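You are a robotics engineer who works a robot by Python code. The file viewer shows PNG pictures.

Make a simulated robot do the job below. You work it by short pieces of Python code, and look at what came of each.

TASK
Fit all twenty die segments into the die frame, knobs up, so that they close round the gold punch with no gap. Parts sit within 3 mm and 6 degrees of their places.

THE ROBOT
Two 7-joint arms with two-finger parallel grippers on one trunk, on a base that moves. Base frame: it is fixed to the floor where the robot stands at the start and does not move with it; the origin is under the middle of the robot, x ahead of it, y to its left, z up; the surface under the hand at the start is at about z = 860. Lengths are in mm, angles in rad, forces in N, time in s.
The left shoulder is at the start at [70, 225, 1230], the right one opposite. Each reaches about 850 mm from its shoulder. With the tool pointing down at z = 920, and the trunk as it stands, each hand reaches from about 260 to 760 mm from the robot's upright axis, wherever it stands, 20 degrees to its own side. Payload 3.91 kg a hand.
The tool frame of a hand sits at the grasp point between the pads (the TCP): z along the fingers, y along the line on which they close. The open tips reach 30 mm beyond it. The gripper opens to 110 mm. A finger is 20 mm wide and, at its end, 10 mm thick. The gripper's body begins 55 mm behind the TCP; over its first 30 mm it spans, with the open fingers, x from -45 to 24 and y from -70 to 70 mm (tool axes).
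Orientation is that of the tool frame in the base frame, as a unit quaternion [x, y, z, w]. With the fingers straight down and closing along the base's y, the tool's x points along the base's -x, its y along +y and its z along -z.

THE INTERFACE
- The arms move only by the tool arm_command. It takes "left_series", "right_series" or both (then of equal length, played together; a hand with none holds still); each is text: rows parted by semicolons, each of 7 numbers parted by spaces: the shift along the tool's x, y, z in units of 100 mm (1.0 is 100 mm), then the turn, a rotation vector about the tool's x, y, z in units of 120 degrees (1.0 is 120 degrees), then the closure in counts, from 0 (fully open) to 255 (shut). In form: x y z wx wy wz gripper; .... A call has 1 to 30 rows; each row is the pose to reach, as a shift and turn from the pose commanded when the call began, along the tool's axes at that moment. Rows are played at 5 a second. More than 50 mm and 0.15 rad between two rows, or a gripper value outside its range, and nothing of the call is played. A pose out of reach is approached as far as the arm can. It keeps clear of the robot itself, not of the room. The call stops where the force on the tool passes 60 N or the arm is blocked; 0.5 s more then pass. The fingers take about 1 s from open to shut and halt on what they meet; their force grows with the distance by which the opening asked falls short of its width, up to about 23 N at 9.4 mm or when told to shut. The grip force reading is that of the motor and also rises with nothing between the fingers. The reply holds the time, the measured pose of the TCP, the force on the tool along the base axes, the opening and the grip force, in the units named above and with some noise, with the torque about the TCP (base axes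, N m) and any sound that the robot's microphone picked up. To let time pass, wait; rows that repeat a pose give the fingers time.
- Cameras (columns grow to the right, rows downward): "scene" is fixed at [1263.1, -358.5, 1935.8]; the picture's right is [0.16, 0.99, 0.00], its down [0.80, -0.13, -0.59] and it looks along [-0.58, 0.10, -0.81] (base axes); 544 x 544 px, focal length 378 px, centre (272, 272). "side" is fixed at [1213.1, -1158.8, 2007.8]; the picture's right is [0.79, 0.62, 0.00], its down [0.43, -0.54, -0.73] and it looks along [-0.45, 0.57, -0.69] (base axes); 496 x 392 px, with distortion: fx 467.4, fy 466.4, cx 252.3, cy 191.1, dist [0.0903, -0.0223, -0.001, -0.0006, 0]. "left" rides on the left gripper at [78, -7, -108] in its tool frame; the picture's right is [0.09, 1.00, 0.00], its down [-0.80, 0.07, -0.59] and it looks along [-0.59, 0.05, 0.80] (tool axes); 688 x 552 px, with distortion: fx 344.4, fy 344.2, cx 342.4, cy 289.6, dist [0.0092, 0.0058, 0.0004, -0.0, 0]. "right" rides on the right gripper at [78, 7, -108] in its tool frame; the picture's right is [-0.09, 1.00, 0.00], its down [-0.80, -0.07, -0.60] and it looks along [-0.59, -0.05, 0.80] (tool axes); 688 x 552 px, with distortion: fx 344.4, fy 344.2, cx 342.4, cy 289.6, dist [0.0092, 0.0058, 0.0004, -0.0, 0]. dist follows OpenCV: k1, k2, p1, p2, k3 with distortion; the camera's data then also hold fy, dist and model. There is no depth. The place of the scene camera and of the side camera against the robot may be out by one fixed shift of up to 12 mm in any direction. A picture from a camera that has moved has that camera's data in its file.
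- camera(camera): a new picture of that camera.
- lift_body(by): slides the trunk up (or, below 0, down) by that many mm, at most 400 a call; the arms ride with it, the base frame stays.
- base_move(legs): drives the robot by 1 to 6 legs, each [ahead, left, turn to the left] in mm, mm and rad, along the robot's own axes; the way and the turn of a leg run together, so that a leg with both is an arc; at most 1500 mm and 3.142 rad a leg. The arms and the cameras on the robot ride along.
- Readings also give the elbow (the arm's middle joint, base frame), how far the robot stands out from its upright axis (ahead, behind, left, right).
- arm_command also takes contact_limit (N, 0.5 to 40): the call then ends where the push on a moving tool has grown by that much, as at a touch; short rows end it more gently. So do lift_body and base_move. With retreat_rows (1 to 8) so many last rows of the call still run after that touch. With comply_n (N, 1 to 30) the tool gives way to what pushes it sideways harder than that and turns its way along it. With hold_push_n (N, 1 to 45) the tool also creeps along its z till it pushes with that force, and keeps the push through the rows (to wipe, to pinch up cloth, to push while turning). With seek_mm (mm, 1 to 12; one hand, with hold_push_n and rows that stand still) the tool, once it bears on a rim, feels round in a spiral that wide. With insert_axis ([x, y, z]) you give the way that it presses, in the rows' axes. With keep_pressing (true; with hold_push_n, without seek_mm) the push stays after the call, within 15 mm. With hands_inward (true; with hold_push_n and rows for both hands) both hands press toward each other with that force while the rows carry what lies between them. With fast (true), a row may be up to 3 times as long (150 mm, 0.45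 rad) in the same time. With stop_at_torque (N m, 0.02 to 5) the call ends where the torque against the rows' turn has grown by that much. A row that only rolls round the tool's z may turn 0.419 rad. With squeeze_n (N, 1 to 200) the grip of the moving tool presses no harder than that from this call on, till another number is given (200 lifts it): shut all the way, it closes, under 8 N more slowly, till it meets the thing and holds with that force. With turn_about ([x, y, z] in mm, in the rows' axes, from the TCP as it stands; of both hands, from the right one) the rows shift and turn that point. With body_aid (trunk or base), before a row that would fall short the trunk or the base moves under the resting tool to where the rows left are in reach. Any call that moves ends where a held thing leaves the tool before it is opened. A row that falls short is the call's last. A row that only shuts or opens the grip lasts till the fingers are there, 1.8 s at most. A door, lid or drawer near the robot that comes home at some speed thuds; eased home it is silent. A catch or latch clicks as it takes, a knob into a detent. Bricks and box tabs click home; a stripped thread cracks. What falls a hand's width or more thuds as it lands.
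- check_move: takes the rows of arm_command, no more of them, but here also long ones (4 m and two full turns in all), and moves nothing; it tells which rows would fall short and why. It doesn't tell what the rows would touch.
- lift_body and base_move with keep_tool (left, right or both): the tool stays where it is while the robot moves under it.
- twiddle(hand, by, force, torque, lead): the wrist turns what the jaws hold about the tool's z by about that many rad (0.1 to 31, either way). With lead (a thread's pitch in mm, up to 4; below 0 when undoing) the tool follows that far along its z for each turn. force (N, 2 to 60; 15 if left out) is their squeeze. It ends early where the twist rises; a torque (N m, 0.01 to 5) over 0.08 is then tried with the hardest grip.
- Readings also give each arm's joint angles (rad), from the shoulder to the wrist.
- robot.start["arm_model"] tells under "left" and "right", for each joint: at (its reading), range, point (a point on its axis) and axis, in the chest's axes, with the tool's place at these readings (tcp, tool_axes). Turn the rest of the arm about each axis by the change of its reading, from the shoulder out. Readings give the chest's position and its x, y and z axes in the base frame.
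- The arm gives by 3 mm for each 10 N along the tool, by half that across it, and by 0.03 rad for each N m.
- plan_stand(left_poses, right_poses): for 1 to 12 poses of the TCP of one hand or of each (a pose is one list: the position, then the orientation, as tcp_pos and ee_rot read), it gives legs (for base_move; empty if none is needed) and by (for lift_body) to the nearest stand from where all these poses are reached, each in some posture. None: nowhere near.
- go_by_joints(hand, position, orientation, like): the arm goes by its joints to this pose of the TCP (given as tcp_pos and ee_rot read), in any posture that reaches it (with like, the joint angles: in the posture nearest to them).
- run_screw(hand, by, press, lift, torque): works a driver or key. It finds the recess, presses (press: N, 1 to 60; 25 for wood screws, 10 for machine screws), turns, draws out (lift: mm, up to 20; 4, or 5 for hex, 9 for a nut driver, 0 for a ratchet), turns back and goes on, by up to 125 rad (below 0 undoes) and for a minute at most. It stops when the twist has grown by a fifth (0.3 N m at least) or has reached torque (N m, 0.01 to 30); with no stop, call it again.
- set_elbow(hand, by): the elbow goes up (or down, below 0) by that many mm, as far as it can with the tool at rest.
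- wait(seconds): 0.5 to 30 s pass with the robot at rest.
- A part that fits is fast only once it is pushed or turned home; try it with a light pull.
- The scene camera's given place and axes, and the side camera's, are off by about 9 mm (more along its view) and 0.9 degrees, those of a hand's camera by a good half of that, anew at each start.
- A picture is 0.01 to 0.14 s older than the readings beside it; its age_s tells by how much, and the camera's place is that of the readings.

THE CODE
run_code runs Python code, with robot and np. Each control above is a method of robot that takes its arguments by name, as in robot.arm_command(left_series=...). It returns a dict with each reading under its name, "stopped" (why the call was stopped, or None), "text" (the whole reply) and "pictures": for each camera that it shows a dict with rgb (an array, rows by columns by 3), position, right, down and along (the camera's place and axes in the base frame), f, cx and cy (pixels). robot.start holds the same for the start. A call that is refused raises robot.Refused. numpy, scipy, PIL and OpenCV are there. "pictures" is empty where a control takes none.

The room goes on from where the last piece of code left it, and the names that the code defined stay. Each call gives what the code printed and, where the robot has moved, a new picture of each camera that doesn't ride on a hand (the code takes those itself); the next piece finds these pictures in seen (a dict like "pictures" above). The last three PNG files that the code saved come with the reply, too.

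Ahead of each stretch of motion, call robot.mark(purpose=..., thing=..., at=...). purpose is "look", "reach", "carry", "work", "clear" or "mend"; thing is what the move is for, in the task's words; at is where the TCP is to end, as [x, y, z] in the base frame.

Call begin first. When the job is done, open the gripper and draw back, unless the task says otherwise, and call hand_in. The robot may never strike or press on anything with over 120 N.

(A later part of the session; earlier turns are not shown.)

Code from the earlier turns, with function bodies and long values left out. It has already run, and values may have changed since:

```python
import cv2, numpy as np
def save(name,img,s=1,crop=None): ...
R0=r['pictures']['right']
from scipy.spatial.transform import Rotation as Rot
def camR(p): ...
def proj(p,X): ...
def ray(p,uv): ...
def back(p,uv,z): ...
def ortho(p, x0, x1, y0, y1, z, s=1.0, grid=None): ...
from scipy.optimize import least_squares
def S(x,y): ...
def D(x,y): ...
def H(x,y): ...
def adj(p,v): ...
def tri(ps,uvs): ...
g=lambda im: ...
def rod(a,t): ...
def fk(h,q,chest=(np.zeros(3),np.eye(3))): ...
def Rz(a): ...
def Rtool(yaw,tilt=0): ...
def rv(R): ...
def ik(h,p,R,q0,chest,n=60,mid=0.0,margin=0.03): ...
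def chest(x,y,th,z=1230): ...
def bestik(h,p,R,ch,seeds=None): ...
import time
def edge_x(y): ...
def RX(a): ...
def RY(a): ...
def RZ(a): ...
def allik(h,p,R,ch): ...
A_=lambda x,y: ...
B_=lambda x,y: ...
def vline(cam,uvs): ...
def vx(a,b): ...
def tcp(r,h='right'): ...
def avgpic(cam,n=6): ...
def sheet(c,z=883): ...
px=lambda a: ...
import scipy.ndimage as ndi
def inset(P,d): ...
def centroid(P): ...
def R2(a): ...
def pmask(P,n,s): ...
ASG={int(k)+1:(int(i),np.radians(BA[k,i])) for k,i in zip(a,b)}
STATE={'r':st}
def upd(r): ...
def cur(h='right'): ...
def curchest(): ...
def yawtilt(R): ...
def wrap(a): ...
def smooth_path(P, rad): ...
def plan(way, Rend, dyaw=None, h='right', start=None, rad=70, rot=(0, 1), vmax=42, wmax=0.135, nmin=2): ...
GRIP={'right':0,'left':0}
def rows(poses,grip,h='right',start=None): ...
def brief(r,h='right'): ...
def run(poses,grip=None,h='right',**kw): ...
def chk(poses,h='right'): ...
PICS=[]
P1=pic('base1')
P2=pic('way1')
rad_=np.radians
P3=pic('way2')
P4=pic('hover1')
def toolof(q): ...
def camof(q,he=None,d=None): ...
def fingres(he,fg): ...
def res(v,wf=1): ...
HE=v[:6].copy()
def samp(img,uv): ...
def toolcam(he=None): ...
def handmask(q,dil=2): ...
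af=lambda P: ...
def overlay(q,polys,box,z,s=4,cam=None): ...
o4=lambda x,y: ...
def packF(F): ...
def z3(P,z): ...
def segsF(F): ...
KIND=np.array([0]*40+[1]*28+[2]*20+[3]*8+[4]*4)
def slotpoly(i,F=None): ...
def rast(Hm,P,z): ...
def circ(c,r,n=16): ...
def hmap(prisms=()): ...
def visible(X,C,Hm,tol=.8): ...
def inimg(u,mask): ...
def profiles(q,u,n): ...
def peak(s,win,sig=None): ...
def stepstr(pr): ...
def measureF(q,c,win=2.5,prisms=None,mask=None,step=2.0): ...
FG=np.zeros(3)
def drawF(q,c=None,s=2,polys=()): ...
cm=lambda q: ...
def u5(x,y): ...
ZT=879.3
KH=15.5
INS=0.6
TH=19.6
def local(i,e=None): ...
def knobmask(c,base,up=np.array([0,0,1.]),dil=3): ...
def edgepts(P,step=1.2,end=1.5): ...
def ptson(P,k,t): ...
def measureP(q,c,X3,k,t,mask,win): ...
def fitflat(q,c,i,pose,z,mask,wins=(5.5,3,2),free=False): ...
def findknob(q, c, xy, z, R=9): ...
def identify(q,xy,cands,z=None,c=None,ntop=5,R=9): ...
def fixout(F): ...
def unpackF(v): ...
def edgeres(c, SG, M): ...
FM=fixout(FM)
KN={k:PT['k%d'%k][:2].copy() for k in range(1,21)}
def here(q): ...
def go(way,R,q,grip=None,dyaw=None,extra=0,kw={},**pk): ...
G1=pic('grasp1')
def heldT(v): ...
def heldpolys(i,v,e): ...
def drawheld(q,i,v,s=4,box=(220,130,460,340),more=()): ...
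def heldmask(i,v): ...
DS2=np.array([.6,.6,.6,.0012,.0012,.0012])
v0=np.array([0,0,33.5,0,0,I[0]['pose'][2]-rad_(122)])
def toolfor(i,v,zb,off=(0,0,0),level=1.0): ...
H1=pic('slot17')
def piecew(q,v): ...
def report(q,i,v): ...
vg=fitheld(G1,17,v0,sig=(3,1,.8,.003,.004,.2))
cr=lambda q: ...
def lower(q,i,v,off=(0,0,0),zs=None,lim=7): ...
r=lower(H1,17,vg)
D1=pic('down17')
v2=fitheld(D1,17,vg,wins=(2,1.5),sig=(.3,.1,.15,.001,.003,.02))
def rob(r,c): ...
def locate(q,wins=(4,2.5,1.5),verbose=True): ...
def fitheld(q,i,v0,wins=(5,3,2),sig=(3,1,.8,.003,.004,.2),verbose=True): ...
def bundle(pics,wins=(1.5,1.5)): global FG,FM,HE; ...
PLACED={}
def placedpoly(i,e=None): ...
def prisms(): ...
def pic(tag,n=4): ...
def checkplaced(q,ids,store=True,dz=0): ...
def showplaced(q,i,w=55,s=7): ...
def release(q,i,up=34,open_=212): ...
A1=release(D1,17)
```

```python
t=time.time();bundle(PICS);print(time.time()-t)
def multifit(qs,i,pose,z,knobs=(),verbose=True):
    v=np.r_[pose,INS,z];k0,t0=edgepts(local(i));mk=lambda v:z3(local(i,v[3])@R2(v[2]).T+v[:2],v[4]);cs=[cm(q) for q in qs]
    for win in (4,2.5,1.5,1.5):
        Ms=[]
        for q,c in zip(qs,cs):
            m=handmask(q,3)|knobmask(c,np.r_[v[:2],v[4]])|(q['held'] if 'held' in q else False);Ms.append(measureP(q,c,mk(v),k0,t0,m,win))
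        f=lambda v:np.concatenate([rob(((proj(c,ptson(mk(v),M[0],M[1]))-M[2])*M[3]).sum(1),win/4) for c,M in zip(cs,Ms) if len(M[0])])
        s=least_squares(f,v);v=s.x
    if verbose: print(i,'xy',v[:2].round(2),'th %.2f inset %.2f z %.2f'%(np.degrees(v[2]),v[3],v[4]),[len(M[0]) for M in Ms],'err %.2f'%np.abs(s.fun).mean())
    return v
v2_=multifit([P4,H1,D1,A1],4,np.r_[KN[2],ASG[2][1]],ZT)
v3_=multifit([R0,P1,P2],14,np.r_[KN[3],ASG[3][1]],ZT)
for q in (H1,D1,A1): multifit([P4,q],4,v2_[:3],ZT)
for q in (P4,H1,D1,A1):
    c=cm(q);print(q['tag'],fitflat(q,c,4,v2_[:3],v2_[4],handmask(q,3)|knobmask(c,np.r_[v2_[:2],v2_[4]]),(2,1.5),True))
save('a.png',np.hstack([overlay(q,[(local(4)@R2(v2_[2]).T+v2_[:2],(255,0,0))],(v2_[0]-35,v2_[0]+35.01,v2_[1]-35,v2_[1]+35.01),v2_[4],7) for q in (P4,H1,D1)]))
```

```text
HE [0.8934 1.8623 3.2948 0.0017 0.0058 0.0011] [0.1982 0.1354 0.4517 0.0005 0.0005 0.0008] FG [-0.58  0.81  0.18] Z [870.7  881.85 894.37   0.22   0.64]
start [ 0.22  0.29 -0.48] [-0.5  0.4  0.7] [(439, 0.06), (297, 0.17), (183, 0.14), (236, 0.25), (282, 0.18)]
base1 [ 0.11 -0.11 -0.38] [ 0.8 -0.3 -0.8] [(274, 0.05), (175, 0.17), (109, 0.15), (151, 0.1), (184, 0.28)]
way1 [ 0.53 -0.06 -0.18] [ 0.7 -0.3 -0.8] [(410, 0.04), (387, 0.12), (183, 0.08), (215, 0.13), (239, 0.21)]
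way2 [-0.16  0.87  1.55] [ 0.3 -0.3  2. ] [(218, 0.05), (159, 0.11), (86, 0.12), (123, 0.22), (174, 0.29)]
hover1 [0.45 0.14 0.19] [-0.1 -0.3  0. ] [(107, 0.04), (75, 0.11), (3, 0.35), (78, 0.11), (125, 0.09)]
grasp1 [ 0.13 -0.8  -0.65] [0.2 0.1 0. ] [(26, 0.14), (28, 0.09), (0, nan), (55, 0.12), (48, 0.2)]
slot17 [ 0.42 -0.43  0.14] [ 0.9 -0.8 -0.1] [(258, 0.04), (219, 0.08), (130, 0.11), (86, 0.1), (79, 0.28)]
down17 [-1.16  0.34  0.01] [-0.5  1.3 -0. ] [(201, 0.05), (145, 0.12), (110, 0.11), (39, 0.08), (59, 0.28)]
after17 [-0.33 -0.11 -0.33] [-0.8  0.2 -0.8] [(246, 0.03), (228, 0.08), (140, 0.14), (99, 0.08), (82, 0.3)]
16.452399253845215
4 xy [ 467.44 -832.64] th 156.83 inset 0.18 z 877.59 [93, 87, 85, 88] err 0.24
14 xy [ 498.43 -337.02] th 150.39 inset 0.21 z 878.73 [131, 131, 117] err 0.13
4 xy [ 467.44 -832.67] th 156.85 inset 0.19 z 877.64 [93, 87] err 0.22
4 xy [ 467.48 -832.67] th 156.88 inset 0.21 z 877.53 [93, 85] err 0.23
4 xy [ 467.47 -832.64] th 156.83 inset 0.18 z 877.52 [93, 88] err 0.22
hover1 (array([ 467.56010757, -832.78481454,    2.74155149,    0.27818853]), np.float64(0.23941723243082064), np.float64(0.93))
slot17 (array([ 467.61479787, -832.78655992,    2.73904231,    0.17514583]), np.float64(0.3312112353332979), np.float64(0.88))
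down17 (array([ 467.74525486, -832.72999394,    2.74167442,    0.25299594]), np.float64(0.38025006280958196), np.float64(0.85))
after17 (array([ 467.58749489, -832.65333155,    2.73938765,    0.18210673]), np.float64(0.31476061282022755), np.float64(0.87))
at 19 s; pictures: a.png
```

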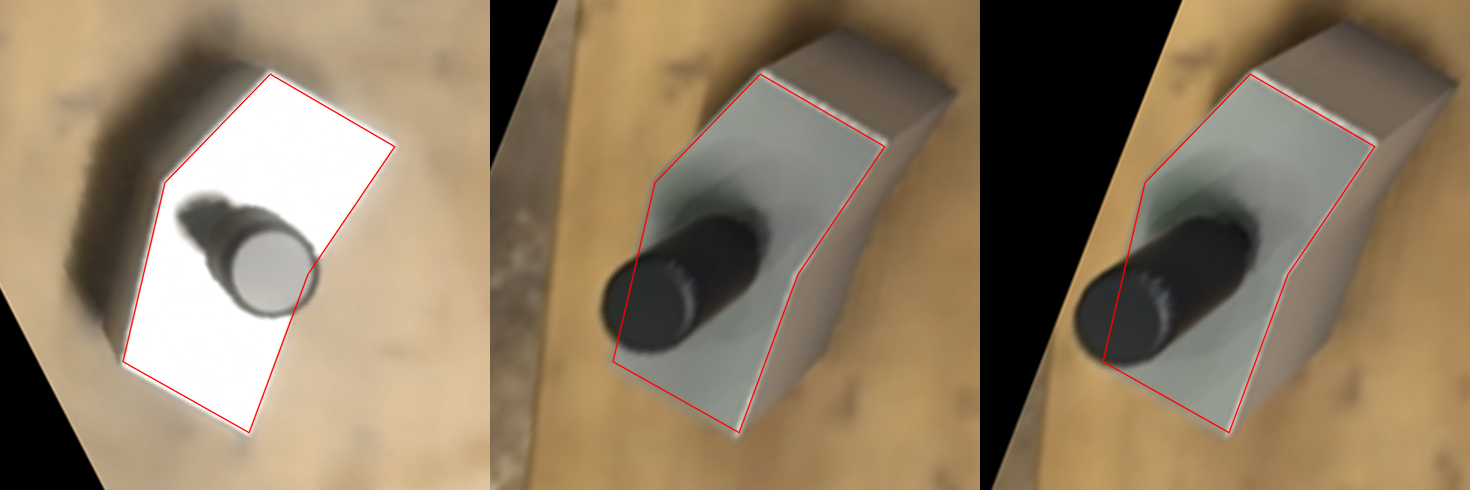

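```python
def ncc(qa,qb,box,zs):
    o=[]
    for z in zs:
        ims=[ortho(cm(q),*box,z,2).astype(float).mean(2) for q in(qa,qb)];ok=(ims[0]>3)&(ims[1]>3);ok=ndi.binary_erosion(ok,iterations=12)
        hp=[(ndi.gaussian_filter(a,1.5)-ndi.gaussian_filter(a,6))[ok] for a in ims];o.append(np.corrcoef(*hp)[0,1])
    o=np.array(o);return round(zs[o.argmax()],2),round(o.max(),2)
zs=np.arange(854,865,.25)
for qa,qb,box in [(P4,H1,(420,500,-800,-765)),(P4,A1,(420,500,-800,-765)),(P4,D1,(420,500,-800,-765)),(P4,P3,(420,580,-810,-770)),(P1,P2,(545,595,-760,-640)),(R0,P2,(360,395,-385,-290)),(R0,P1,(545,595,-760,-600)),(P3,P1,(535,595,-800,-700))]:
    print(qa['tag'],qb['tag'],ncc(qa,qb,box,zs))
def botfit(q,i,v,zr=np.arange(854,864,.1)):
    c=cm(q);P=local(i,.5)@R2(v[2]).T+v[:2];k,t=edgepts(P,1,3);e=np.roll(P,-1,0)-P;N=np.c_[e[:,1],-e[:,0]]*np.sign(np.sum(P[:,0]*np.roll(P[:,1],-1)-P[:,1]*np.roll(P[:,0],-1)));N/=np.linalg.norm(N,axis=1)[:,None]
    dd=((c['position'][:2]-P)*N).sum(1);o=[];im=q['rgb'].astype(float)
    for j in np.where(dd>50)[0]:
        X=ptson(P,k[k==j],t[k==j]);zz=np.arange(v[4]-26,v[4]+5,.1);pr=np.array([[samp(im[...,ch],proj(c,z3(X,z))).mean() for ch in range(3)] for z in zz])
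        s=np.linalg.norm(ndi.gaussian_filter1d(pr,5,axis=0,order=1),axis=1);b=zz<v[4]-14;tp=zz>v[4]-4
        o.append((int(j),round(dd[j]),round(zz[b][s[b].argmax()],1),round(zz[tp][s[tp].argmax()],1)))
    return o
for q in (P4,H1,D1,A1): print(q['tag'],botfit(q,4,v2_))
print(botfit(P2,14,v3_),botfit(P1,14,v3_))
save('a.png',g(H1['rgb'][130:255,35:150]),10)
```

```text
hover1 slot17 (np.float64(858.0), np.float64(0.59))
hover1 after17 (np.float64(857.75), np.float64(0.62))
hover1 down17 (np.float64(857.75), np.float64(0.54))
hover1 way2 (np.float64(858.25), np.float64(0.71))
base1 way1 (np.float64(859.25), np.float64(0.81))
start way1 (np.float64(859.5), np.float64(0.57))
start base1 (np.float64(858.25), np.float64(0.87))
way2 base1 (np.float64(858.75), np.float64(0.92))
hover1 []
slot17 [(1, 77, np.float64(857.9), np.float64(877.1)), (5, 118, np.float64(853.2), np.float64(876.4))]
down17 [(1, 76, np.float64(857.7), np.float64(877.0)), (5, 118, np.float64(853.9), np.float64(876.5))]
after17 [(1, 77, np.float64(857.5), np.float64(876.8)), (5, 119, np.float64(853.0), np.float64(876.3))]
[(0, 255, np.float64(853.8), np.float64(878.3)), (1, 263, np.float64(854.3), np.float64(878.3))] [(0, 109, np.float64(864.6), np.float64(878.2)), (1, 119, np.float64(864.6), np.float64(878.4))]
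at 19 s; pictures: a.png
```

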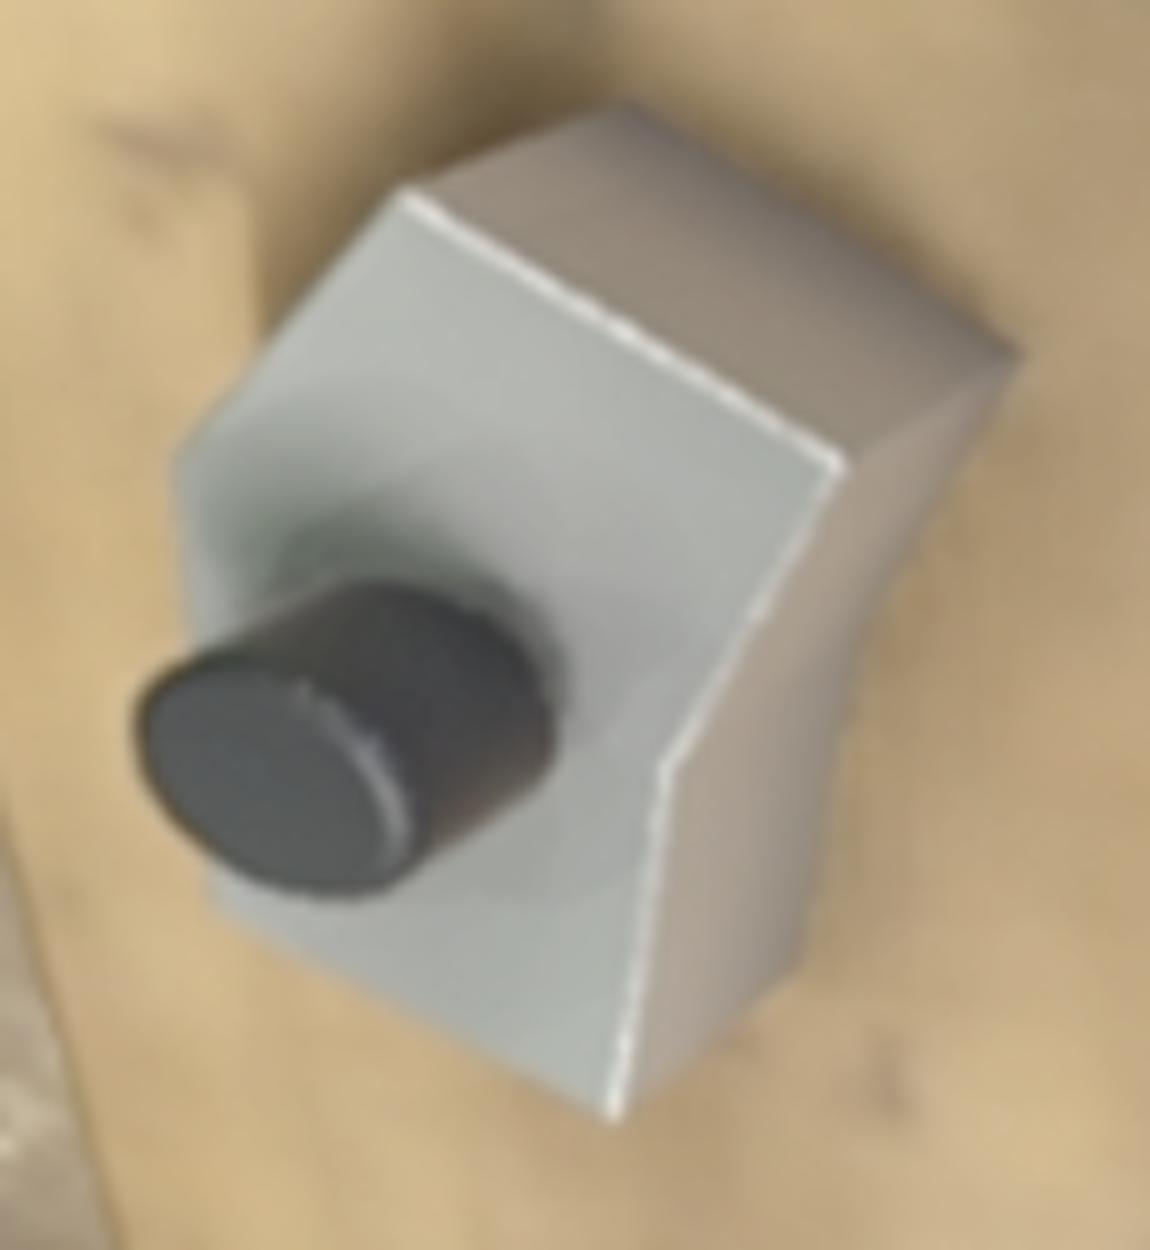

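```python
ZT=878.3;TH=19.7;INS=0.38;KH=15.7
def zread(q): return (q['read']['right_tcp_pos'][2]+toolof(q)[0][2])/2
print(zread(G1),here(G1)[0])
v0=np.array([-1,0,zread(G1)-ZT,0,0,vg[5]]);vg=fitheld(G1,17,v0,sig=(3,1,.5,.003,.004,.2))
report(D1,17,vg);checkplaced(A1,[17])
c=cm(A1);c0=centroid(slotpoly(17));zt=FM['Z'][0]+TH
print(findknob(A1,c,c0,zt,3)-c0)
im=cv2.resize(g(A1['rgb']),None,fx=8,fy=8,interpolation=cv2.INTER_CUBIC)
for X,col in [(z3(placedpoly(17,.5),zt),(255,0,0)),(z3(placedpoly(17,.5),zt-TH),(255,0,255))]: cv2.polylines(im,[np.round(((proj(c,X)+.5)*8-.5)*16).astype(np.int32)],True,col,1,cv2.LINE_AA,4)
save('a.png',im[160*8:290*8,270*8:440*8]);save('b.png',drawheld(G1,17,vg,8,(270,190,440,310)))
```

```text
912.7902597518831 [ 387.14080035 -804.53500383  912.72907693]
held xyz [-0.88 -0.24 34.04] rx ry th [ -0.01   0.06 -14.18] ins 0.32 n [124, 43, 7] err 0.16 sd [0.09 0.04 0.16] [0.07 0.08 0.07]
off top [1.26 0.25] bottom [1.23 0.31] zb 869.98 rot [0.16 0.1  0.03]
placed 17 off [0.89 0.27] turn 0.22 err 0.15 vis 0.73
[0.75 0.25]
at 19 s; pictures: a.png, b.png
```

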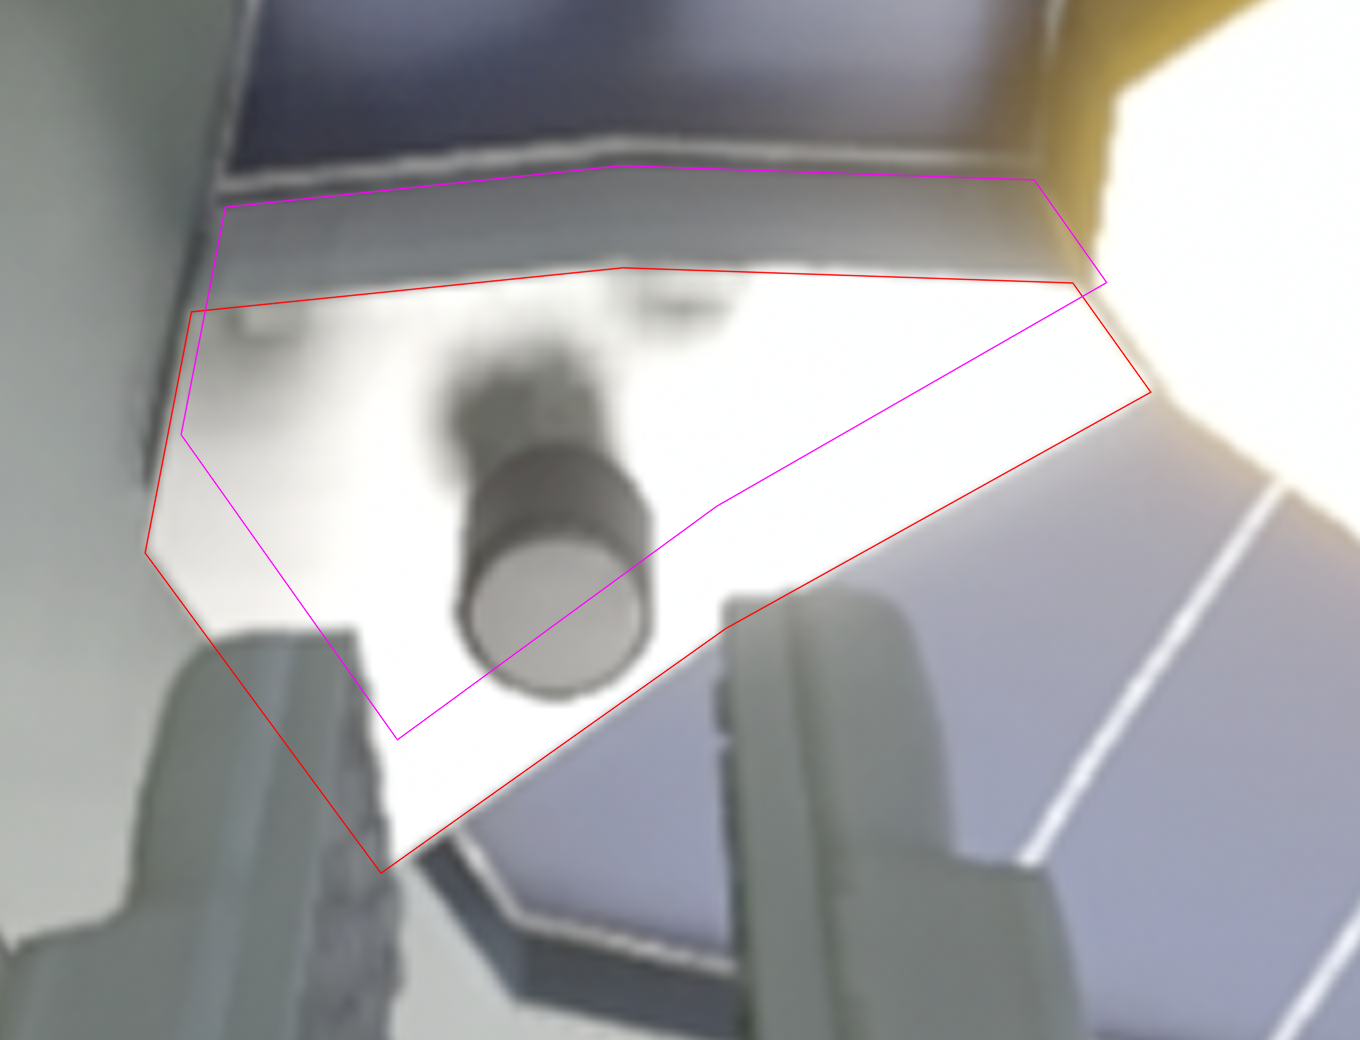

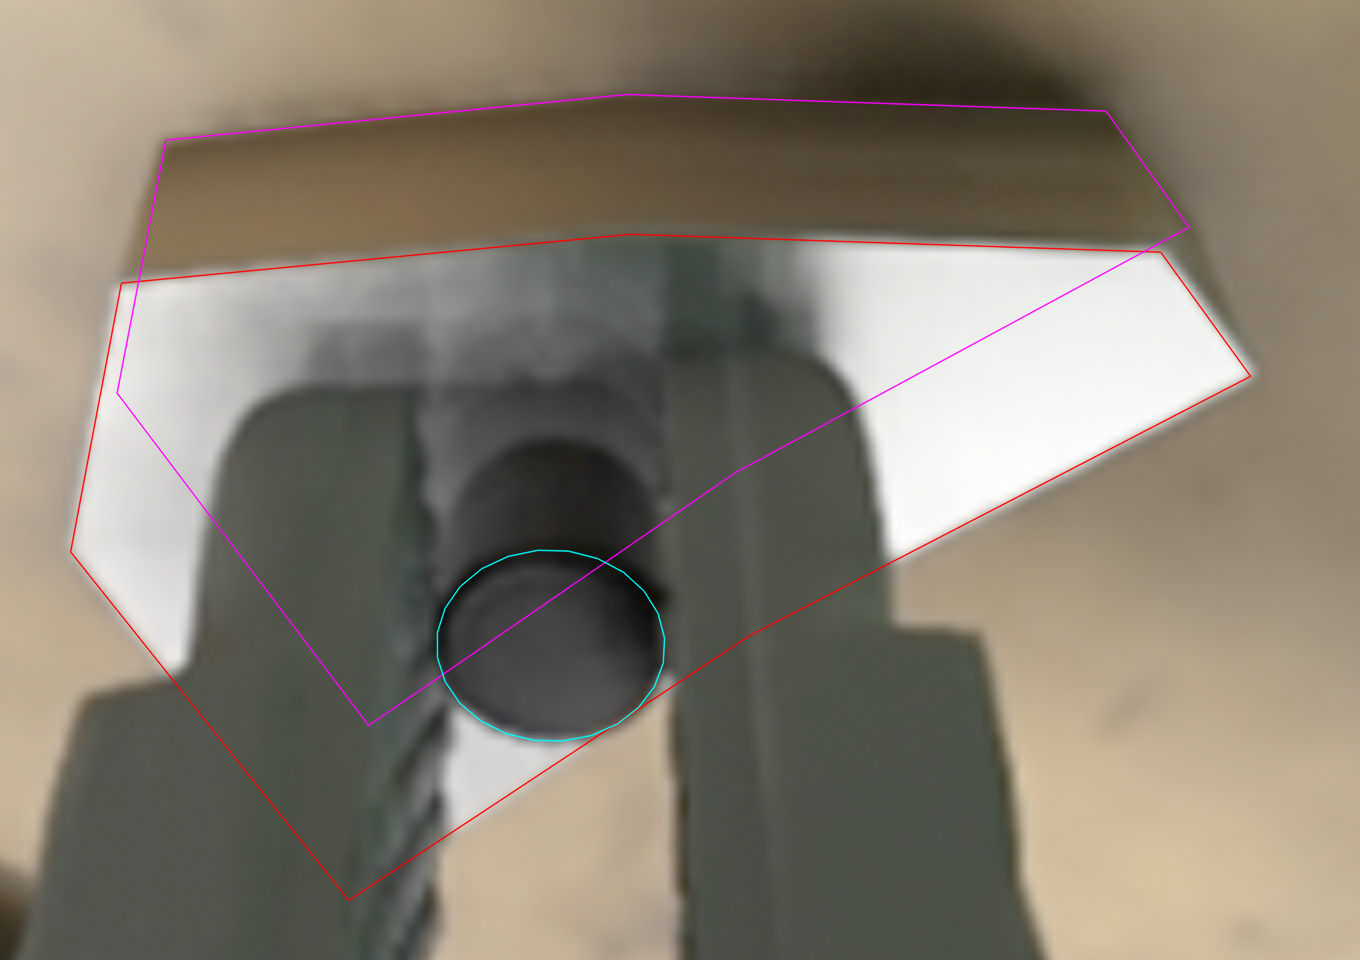

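```python
def grasp(q,k,xy,th,yaw,way=(),tilt=0,dyaw=None,zt=None,**pk):
    i=ASG[k][0];R=Rtool(rad_(yaw),rad_(tilt));zt=ZT if zt is None else zt
    # knob's middle lies on the pads' middle line, the low tip corner 4.5 mm over the top
    t_=abs(rad_(tilt));kc=np.r_[xy,zt+10];dz=30-(10-4.5-10*np.sin(t_))/np.cos(t_);p=kc-R[:,2]*dz
    robot.mark(purpose='reach',thing='die segment',at=p.round(1).tolist())
    pk.setdefault('vmax',42 if len(way) else 25)
    r=go(list(way)+[p],R,q,grip=186,extra=255,dyaw=dyaw,**pk)
    if r is None:return
    G=pic('grasp%d'%k);pG,RG=toolof(G);pG=(pG+np.array(r['right_tcp_pos']))/2
    t=R.T@(np.r_[xy,zt]-np.r_[p[:2],pG[2]-(ZT-zt)]);v0=np.r_[t,0,-rad_(tilt),wrap(th-rad_(yaw))];print('prior',t.round(2))
    v=fitheld(G,i,v0,wins=(5.5,3,2),sig=(3,1,.45,.003,.004,.2));G['held']=heldmask(i,v);G['v']=v;G['slot']=i
    return G
KN[2]=v2_[:2];ASG[2]=(4,v2_[2])
G=grasp(A1,2,KN[2],ASG[2][1],10,way=[(*KN[2],962)],zt=877.8,rad=35)
save('a.png',drawheld(G,4,G['v'],8,(270,170,440,310)))
```

```text
t 21.3 stop None p [ 466.9 -832.9  912.2] yaw 10.1 tilt -0.0 F [0.0, -0.7, -0.4] gap 12.3 23.5 q [-1.14  2.14 -0.32  0.79 -0.09  1.01  1.85] el [ 301. -560. 1280.]
prior [ 0.    0.   33.88]
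held xyz [-0.63  0.13 33.84] rx ry th [  0.04   0.02 146.42] ins 0.45 n [69, 29, 7] err 0.20 sd [0.09 0.04 0.17] [0.07 0.09 0.12]
at 21 s; pictures: scene, side, a.png
```

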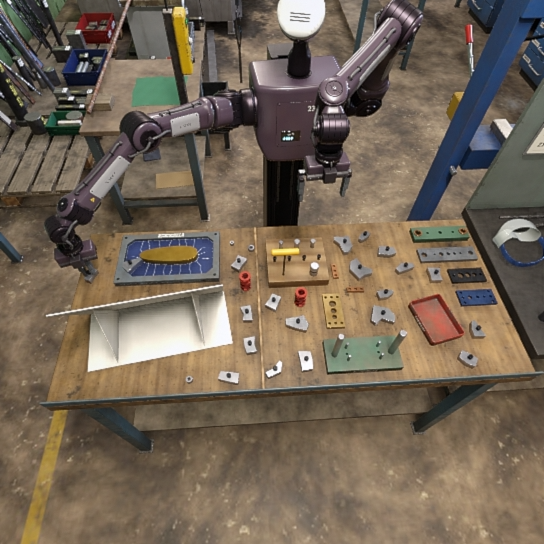

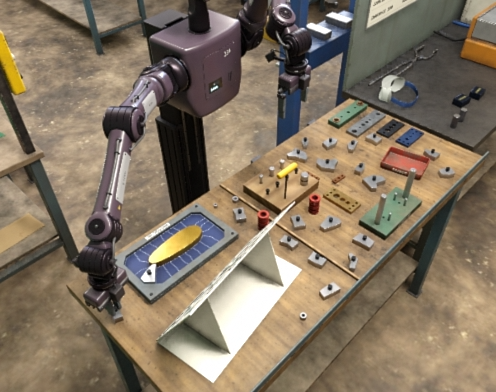

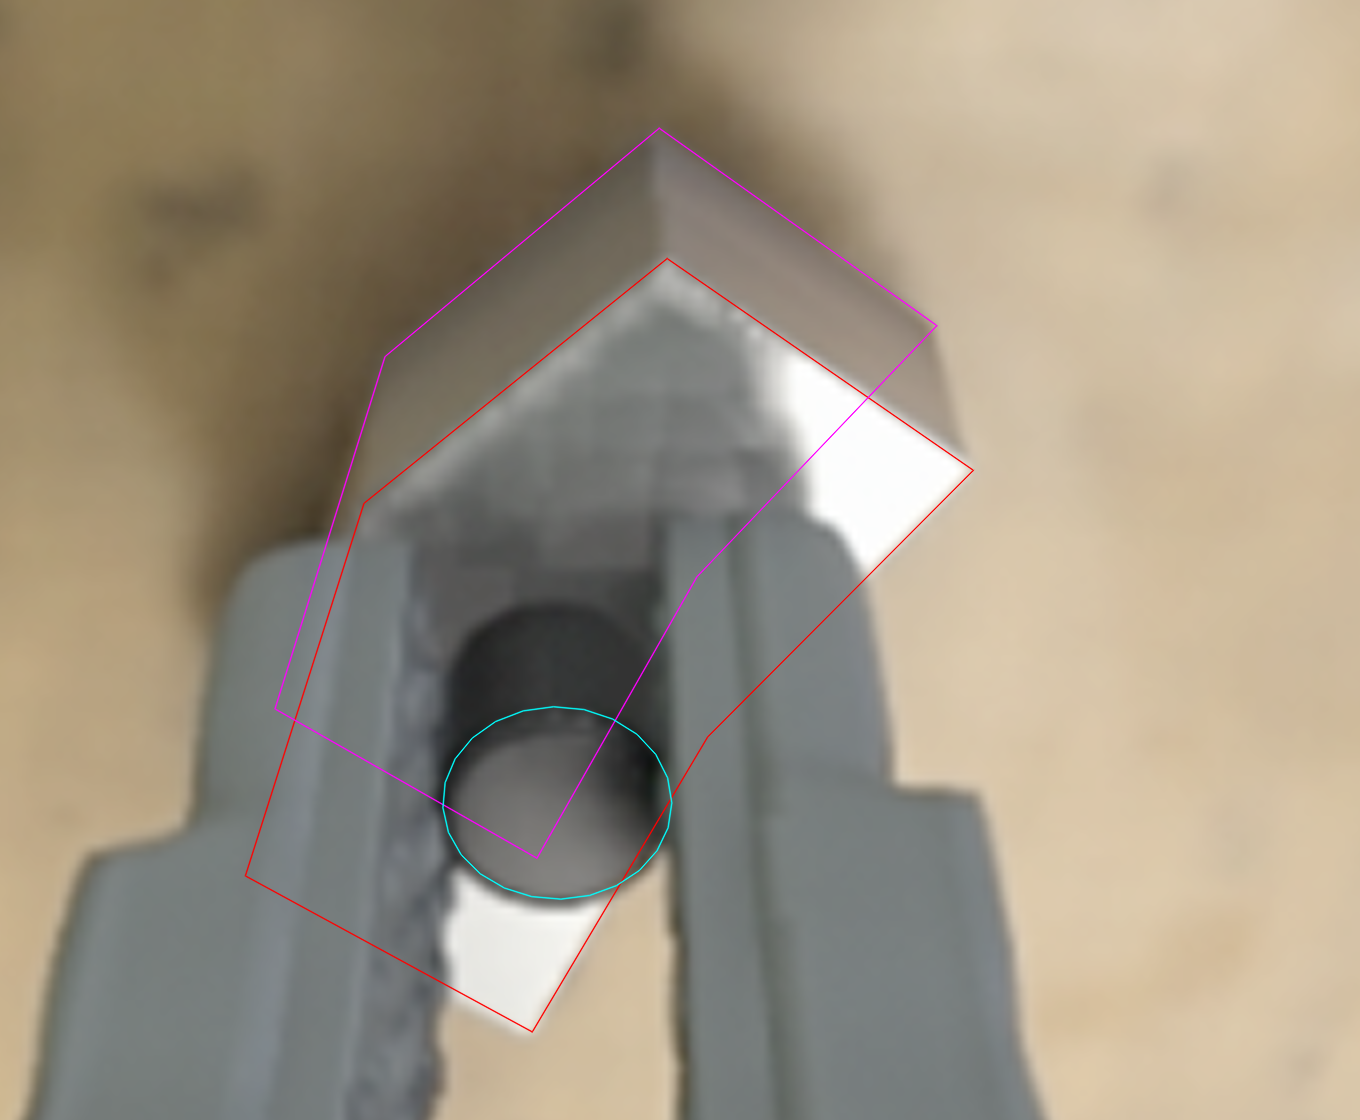

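```python
ZH=899.0
def carry(G,way=(),dyaw=None,up=75,zs=985,rot=(.08,.92),rad=55):
    i,v=G['slot'],G['v'];pt,Rt=toolfor(i,v,ZH);p,R=here(G)
    robot.mark(purpose='carry',thing='die segment',at=toolfor(i,v,FM['Z'][0])[0].round(1).tolist())
    if dyaw is not None:
        d0=wrap(yawtilt(Rt)[0]-yawtilt(R)[0]);dyaw=d0+2*np.pi*np.round((rad_(dyaw)-d0)/(2*np.pi))
    W=([p+[0,0,up]] if up else [])+list(way)+[[*pt[:2],max(zs,pt[2]+25)],pt]
    r=go(W,Rt,G,dyaw=dyaw,rot=rot,rad=rad)
    if r is None:return
    return look(i,v,'slot%d'%i)
def look(i,v,tag):
    Hq=pic(tag);Hq['held']=heldmask(i,v);Hq['v']=v;Hq['slot']=i;locate(Hq);Hq['v2']=fitheld(Hq,i,v,wins=(2.5,1.5),sig=(.5,.15,.15,.001,.004,.03));report(Hq,i,v);return Hq
Hq=carry(G,dyaw=203,zs=990)
save('a.png',drawheld(Hq,4,G['v'],6,(250,150,450,320)));save('b.png',drawF(Hq)[:800])
```

```text
NOT RUN right hand would fall short: row 26, 27, 28, 29, 30 (row 26: joint 5, 7 at its end (1 is at the shoulder); short by 5.0 mm and 1.676 rad; another posture of the arm reaches the last pose; with body_aid the robot looks for a place from which the rows are in reach)
Traceback (most recent call last):
  File "code34", line 15, in <module>
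    save('a.png',drawheld(Hq,4,G['v'],6,(250,150,450,320)));save('b.png',drawF(Hq)[:800])
                 ~~~~~~~~^^^^^^^^^^^^^^^^^^^^^^^^^^^^^^^^^
  File "code25", line 21, in drawheld
    im=cv2.resize(g(q['rgb']),None,fx=s,fy=s,interpolation=cv2.INTER_CUBIC);c=toolcam()
                    ~^^^^^^^
TypeError: 'NoneType' object is not subscriptable
at 21 s; pictures: scene, side
```

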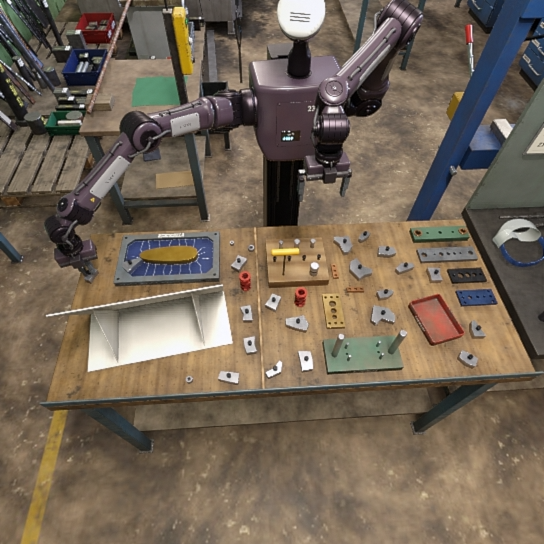

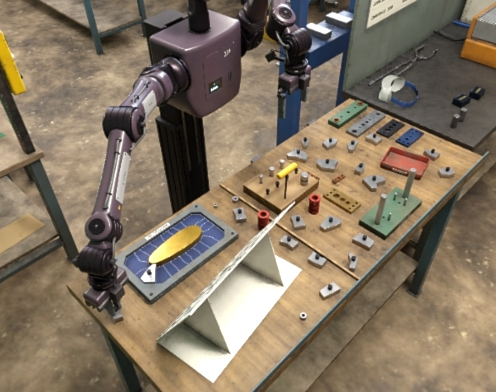

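```python
def rows(poses,grip,h='right',start=None):
    p0,R0_=cur(h) if start is None else start;gs=np.broadcast_to(grip,len(poses));o=[];prev=np.zeros(3)
    for (p,R),g_ in zip(poses,gs):
        w=Rot.from_matrix(R0_.T@R).as_rotvec();a=np.linalg.norm(w)
        if a>1e-6: w=min([w*(a+2*np.pi*k)/a for k in(-1,0,1)],key=lambda u:np.linalg.norm(u-prev))
        prev=w;o.append(' '.join('%.5f'%a for a in np.r_[R0_.T@(p-p0)/100,w/(2*np.pi/3)])+' %d'%round(g_))
    return '; '.join(o)
Hq=carry(G,dyaw=203,zs=990)
if Hq: save('a.png',drawheld(Hq,4,G['v'],6,(250,150,450,320)));save('b.png',drawF(Hq)[:800])
```

```text
t 27.7 stop None p [ 385.7 -527.1  951.8] yaw -146.4 tilt 0.2 F [0.2, -0.7, -1.2] gap 12.3 23.0 q [-0.03  2.29 -0.56  2.21 -0.7   0.27 -1.59] el [ 176. -537. 1420.]
frame d [0.08 0.52 0.26] [ 1.4  0.1 -0.1] sd [0.04 0.04 0.05] n [272, 161, 169, 95, 60] err 0.16
held xyz [-0.54  0.09 33.82] rx ry th [  0.04  -0.03 147.41] ins 0.26 n [70, 46, 7] err 0.25 sd [0.05 0.04 0.06] [0.02 0.09 0.15]
off top [ 2.27 -0.81] bottom [ 2.36 -0.8 ] zb 897.15 rot [ 0.04 -0.26 -0.03]
at 28 s; pictures: scene, side, a.png, b.png
```

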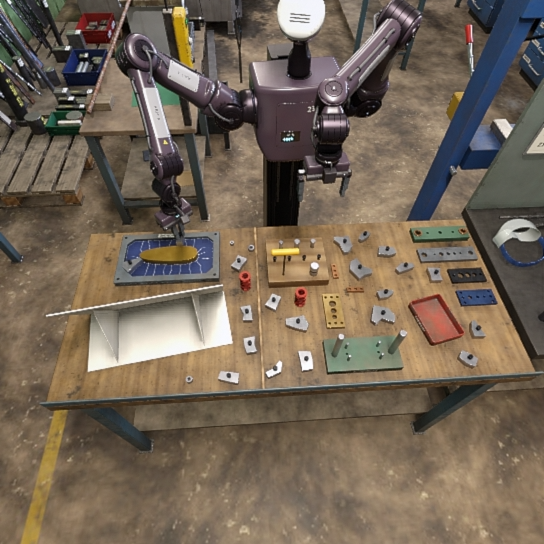

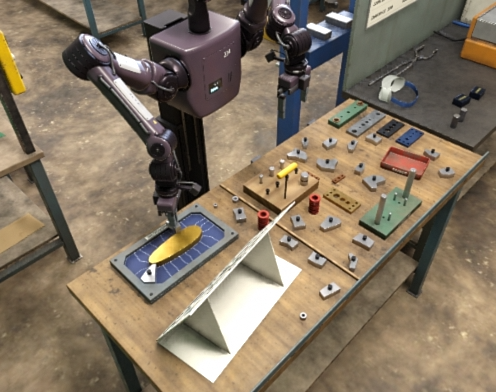

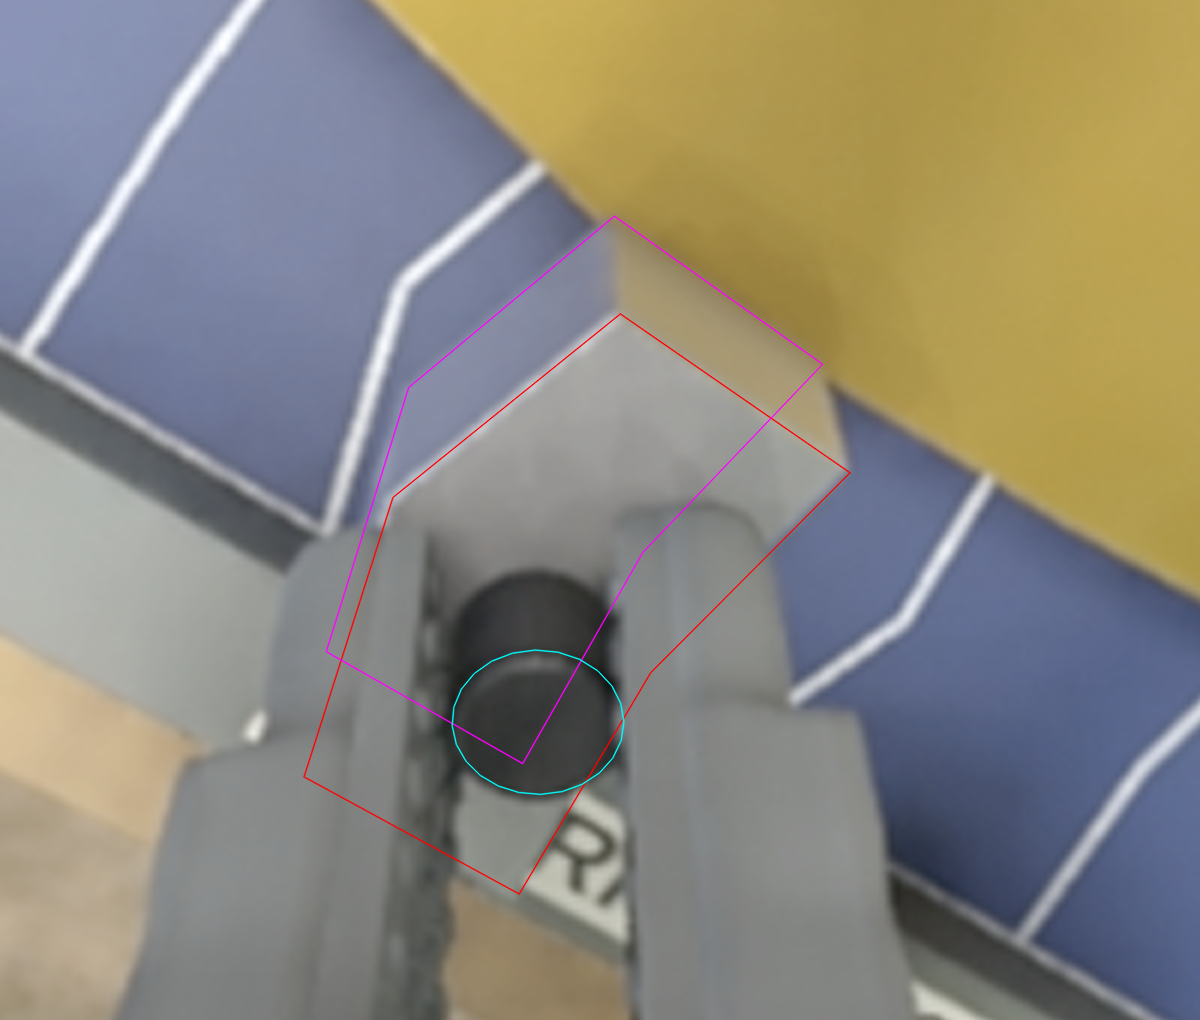

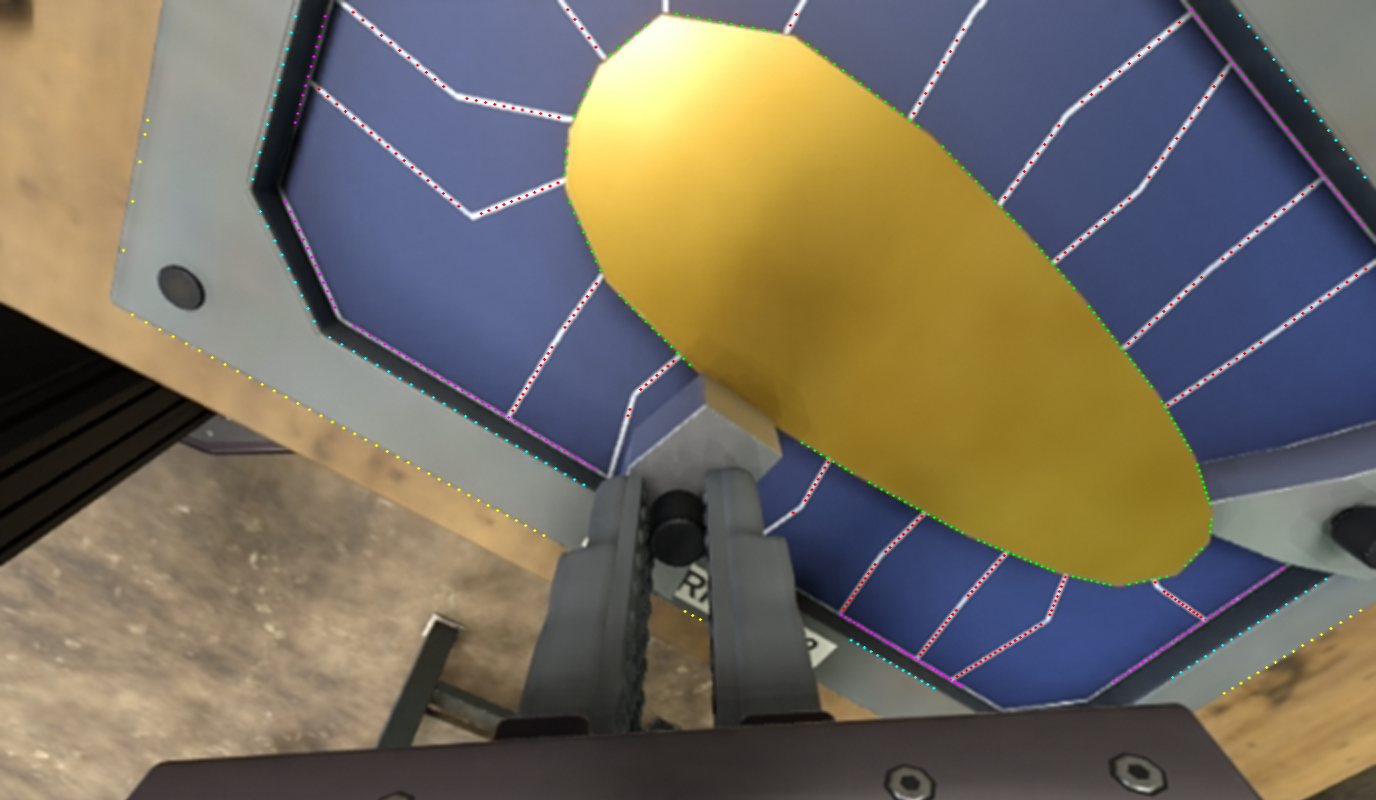

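```python
bundle([q for q in PICS if q['tag']!='grasp2'])
from scipy.spatial import ConvexHull
def knobpts(base,R,r,z0,z1,n=72):
    ring=z3(circ((0,0),r,n),0)@R.T;return np.vstack([base+ring+R[:,2]*z0,base+ring+R[:,2]*z1])
def knobmeas(q,c,X,mask,win):
    u=proj(c,X);h=ConvexHull(u).vertices;a,b=h,np.roll(h,-1);ii=[];jj=[];tt=[]
    for i_,j_ in zip(a,b):
        L=np.linalg.norm(u[i_]-u[j_]);m=max(1,int(L/1.3));ii+=[i_]*m;jj+=[j_]*m;tt+=list((np.arange(m)+.5)/m)
    ii,jj,tt=map(np.array,(ii,jj,tt));U=u[ii]+(u[jj]-u[ii])*tt[:,None];e=u[jj]-u[ii];n=np.c_[e[:,1],-e[:,0]]/np.linalg.norm(e,axis=1)[:,None]
    ok=inimg(U,mask);ii,jj,tt,U,n=ii[ok],jj[ok],tt[ok],U[ok],n[ok]
    pr=np.log(profiles(q,U,n).mean(2)+25);o,s=peak(ndi.gaussian_filter1d(pr,2.5,axis=1,order=1)*4,win,win);k=s>.04
    return ii[k],jj[k],tt[k],(U+n*o[:,None])[k],n[k]
def knobres(c,X,M): return ((proj(c,X[M[0]]+(X[M[1]]-X[M[0]])*M[2][:,None])-M[3])*M[4]).sum(1)
def knobfit(qs,xy,z):
    v=np.r_[xy,6.1,z,z+15.7];mk=lambda v:knobpts(np.r_[v[:2],0],np.eye(3),*v[2:]);cs=[cm(q) for q in qs]
    for win in (3,2,1.5):
        Ms=[knobmeas(q,c,mk(v),handmask(q,1),win) for q,c in zip(qs,cs)]
        s=least_squares(lambda v:np.concatenate([rob(knobres(c,mk(v),M),.4) for c,M in zip(cs,Ms)]),v);v=s.x
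    print('knob',v.round(2),[len(M[0]) for M in Ms],np.abs(s.fun).mean().round(2));return v
knobfit([P4,H1,D1,A1],KN[2],877.8);multifit([P4,H1,D1,A1],4,v2_[:3],ZT)
knobfit([R0,P1,P2],KN[3],878.7);multifit([R0,P1,P2],14,v3_[:3],ZT)
c0=centroid(slotpoly(17));print(c0,FM['Z'][0]);v=multifit([A1,Hq],17,np.r_[c0+PLACED[17][:2],0],FM['Z'][0]+TH);print(v[:2]-c0,v[4]-FM['Z'][0])
v=knobfit([A1,Hq],v[:2],v[4]);print(v[:2]-c0,v[3:]-FM['Z'][0])
```

```text
HE [0.9217 1.8582 3.0165 0.0021 0.0061 0.0007] [0.1721 0.1251 0.4408 0.0004 0.0004 0.0007] FG [-0.57  0.85  0.05] Z [870.96 882.17 894.77   0.2    0.64]
start [ 0.2   0.25 -0.65] [-0.4  0.1  0.6] [(438, 0.06), (297, 0.16), (183, 0.13), (235, 0.3), (282, 0.18)]
base1 [ 0.12 -0.09 -0.52] [ 0.8 -0.4 -0.6] [(273, 0.05), (177, 0.18), (109, 0.14), (151, 0.11), (184, 0.28)]
way1 [ 0.56 -0.   -0.25] [ 0.7 -0.4 -0.9] [(409, 0.04), (389, 0.1), (183, 0.08), (214, 0.12), (239, 0.22)]
way2 [-0.16  0.88  1.58] [ 0.4 -0.2  2. ] [(217, 0.05), (163, 0.14), (86, 0.12), (124, 0.23), (174, 0.3)]
hover1 [0.42 0.14 0.17] [-0.2 -0.2  0. ] [(106, 0.05), (72, 0.11), (3, 0.41), (78, 0.09), (125, 0.08)]
grasp1 [ 0.12 -0.82 -0.66] [ 0.2  0.2 -0. ] [(26, 0.11), (28, 0.09), (0, nan), (55, 0.08), (48, 0.2)]
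slot17 [ 0.49 -0.45  0.23] [ 0.9 -0.7 -0.1] [(255, 0.04), (225, 0.08), (130, 0.14), (85, 0.1), (79, 0.27)]
down17 [-1.09  0.3   0.09] [-0.5  1.4 -0.1] [(199, 0.04), (146, 0.11), (110, 0.15), (40, 0.09), (58, 0.26)]
after17 [-0.26 -0.13 -0.24] [-0.8  0.3 -0.8] [(244, 0.03), (235, 0.08), (138, 0.15), (98, 0.1), (82, 0.27)]
slot4 [-0.07  0.37  0.18] [0.6 0.1 0.1] [(274, 0.05), (161, 0.18), (170, 0.16), (94, 0.15), (60, 0.25)]
knob [ 467.51 -832.8     6.14  878.35  893.71] [75, 87, 92, 80] 0.24
4 xy [ 467.48 -832.7 ] th 156.81 inset 0.19 z 878.00 [93, 89, 86, 89] err 0.22
knob [ 498.37 -337.14    6.12  883.08  894.72] [78, 78, 84] 0.19
14 xy [ 498.25 -337.14] th 150.39 inset 0.22 z 878.92 [132, 132, 118] err 0.13
[ 455.29942826 -696.7362568 ] 870.9565903263898
17 xy [ 456.17 -696.37] th 0.14 inset 0.28 z 890.56 [96, 72] err 0.20
[0.87026352 0.3657332 ] 19.605566637220022
knob [ 456.26 -696.41    6.17  893.59  905.87] [87, 45] 0.22
[0.96155182 0.33065769] [22.63057297 34.91403901]
at 28 s; pictures: none, as the robot has not moved
```

```python
for i in range(5):
    r=robot.camera(camera='right');q=r['pictures']['right'];print(q['position'],q['age_s'],r['text']);time.sleep(.2)
print(STATE['r']['right_tcp_pos'],toolof(Hq)[0].round(2),here(Hq)[0].round(2))
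for q in PICS:
    rd=q['read'];ch=(np.array(rd['chest position']),np.array(rd['chest axes']).T);x=fk('right',rd['right_joint angles'],ch)[0];v_=here(q)[0]
    print(q['tag'],(np.array(rd['right_tcp_pos'])-v_).round(1),(toolof(q)[0]-v_).round(1),(x-v_).round(1))
```

```text
[ 454.6 -488.8 1058.7] 0.035 taken
[ 454.6 -488.8 1058.7] 0.035 taken
[ 454.6 -488.8 1058.7] 0.035 taken
[ 454.6 -488.8 1058.7] 0.035 taken
[ 454.6 -488.8 1058.7] 0.035 taken
[385.7, -527.1, 951.8] [ 386.24 -526.23  950.43] [ 386.17 -525.86  950.61]
start [-0.3 -0.3  0.4] [-0.2 -0.2  0.7] [-4.2 -0.7  2. ]
base1 [-1.3 -0.6  1. ] [-0.1  0.1  0.5] [-4.7  0.7  4.8]
way1 [ 0.2 -1.4 -0.1] [-0.6  0.   0.2] [-3.7  1.3  2.1]
way2 [-0.3 -1.3  0.6] [ 0.2 -0.9 -1.6] [-3.9  0.5  2.1]
hover1 [-0.1  0.6 -1.5] [-0.4 -0.1 -0.2] [-3.3  1.3  2.3]
grasp1 [ 0.2 -1.3 -0.5] [-0.1  0.8  0.7] [-3.7  0.3  2.2]
slot17 [-1.  -1.2 -0.3] [-0.5  0.5 -0.2] [-3.6 -0.8  3.1]
down17 [-0.3 -1.6 -0.3] [ 1.1 -0.3 -0.1] [-3.7 -0.3  2.6]
after17 [-0.5 -1.8  0. ] [0.3 0.1 0.2] [-3.3  0.5  2.9]
grasp2 [ 0.9 -0.5  0. ] [0. 0. 0.] [-3.   0.8  2.6]
slot4 [-0.5 -1.2  1.2] [ 0.1 -0.4 -0.2] [-3.9 -0.3  2.5]
at 28 s; pictures: none, as the robot has not moved
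```

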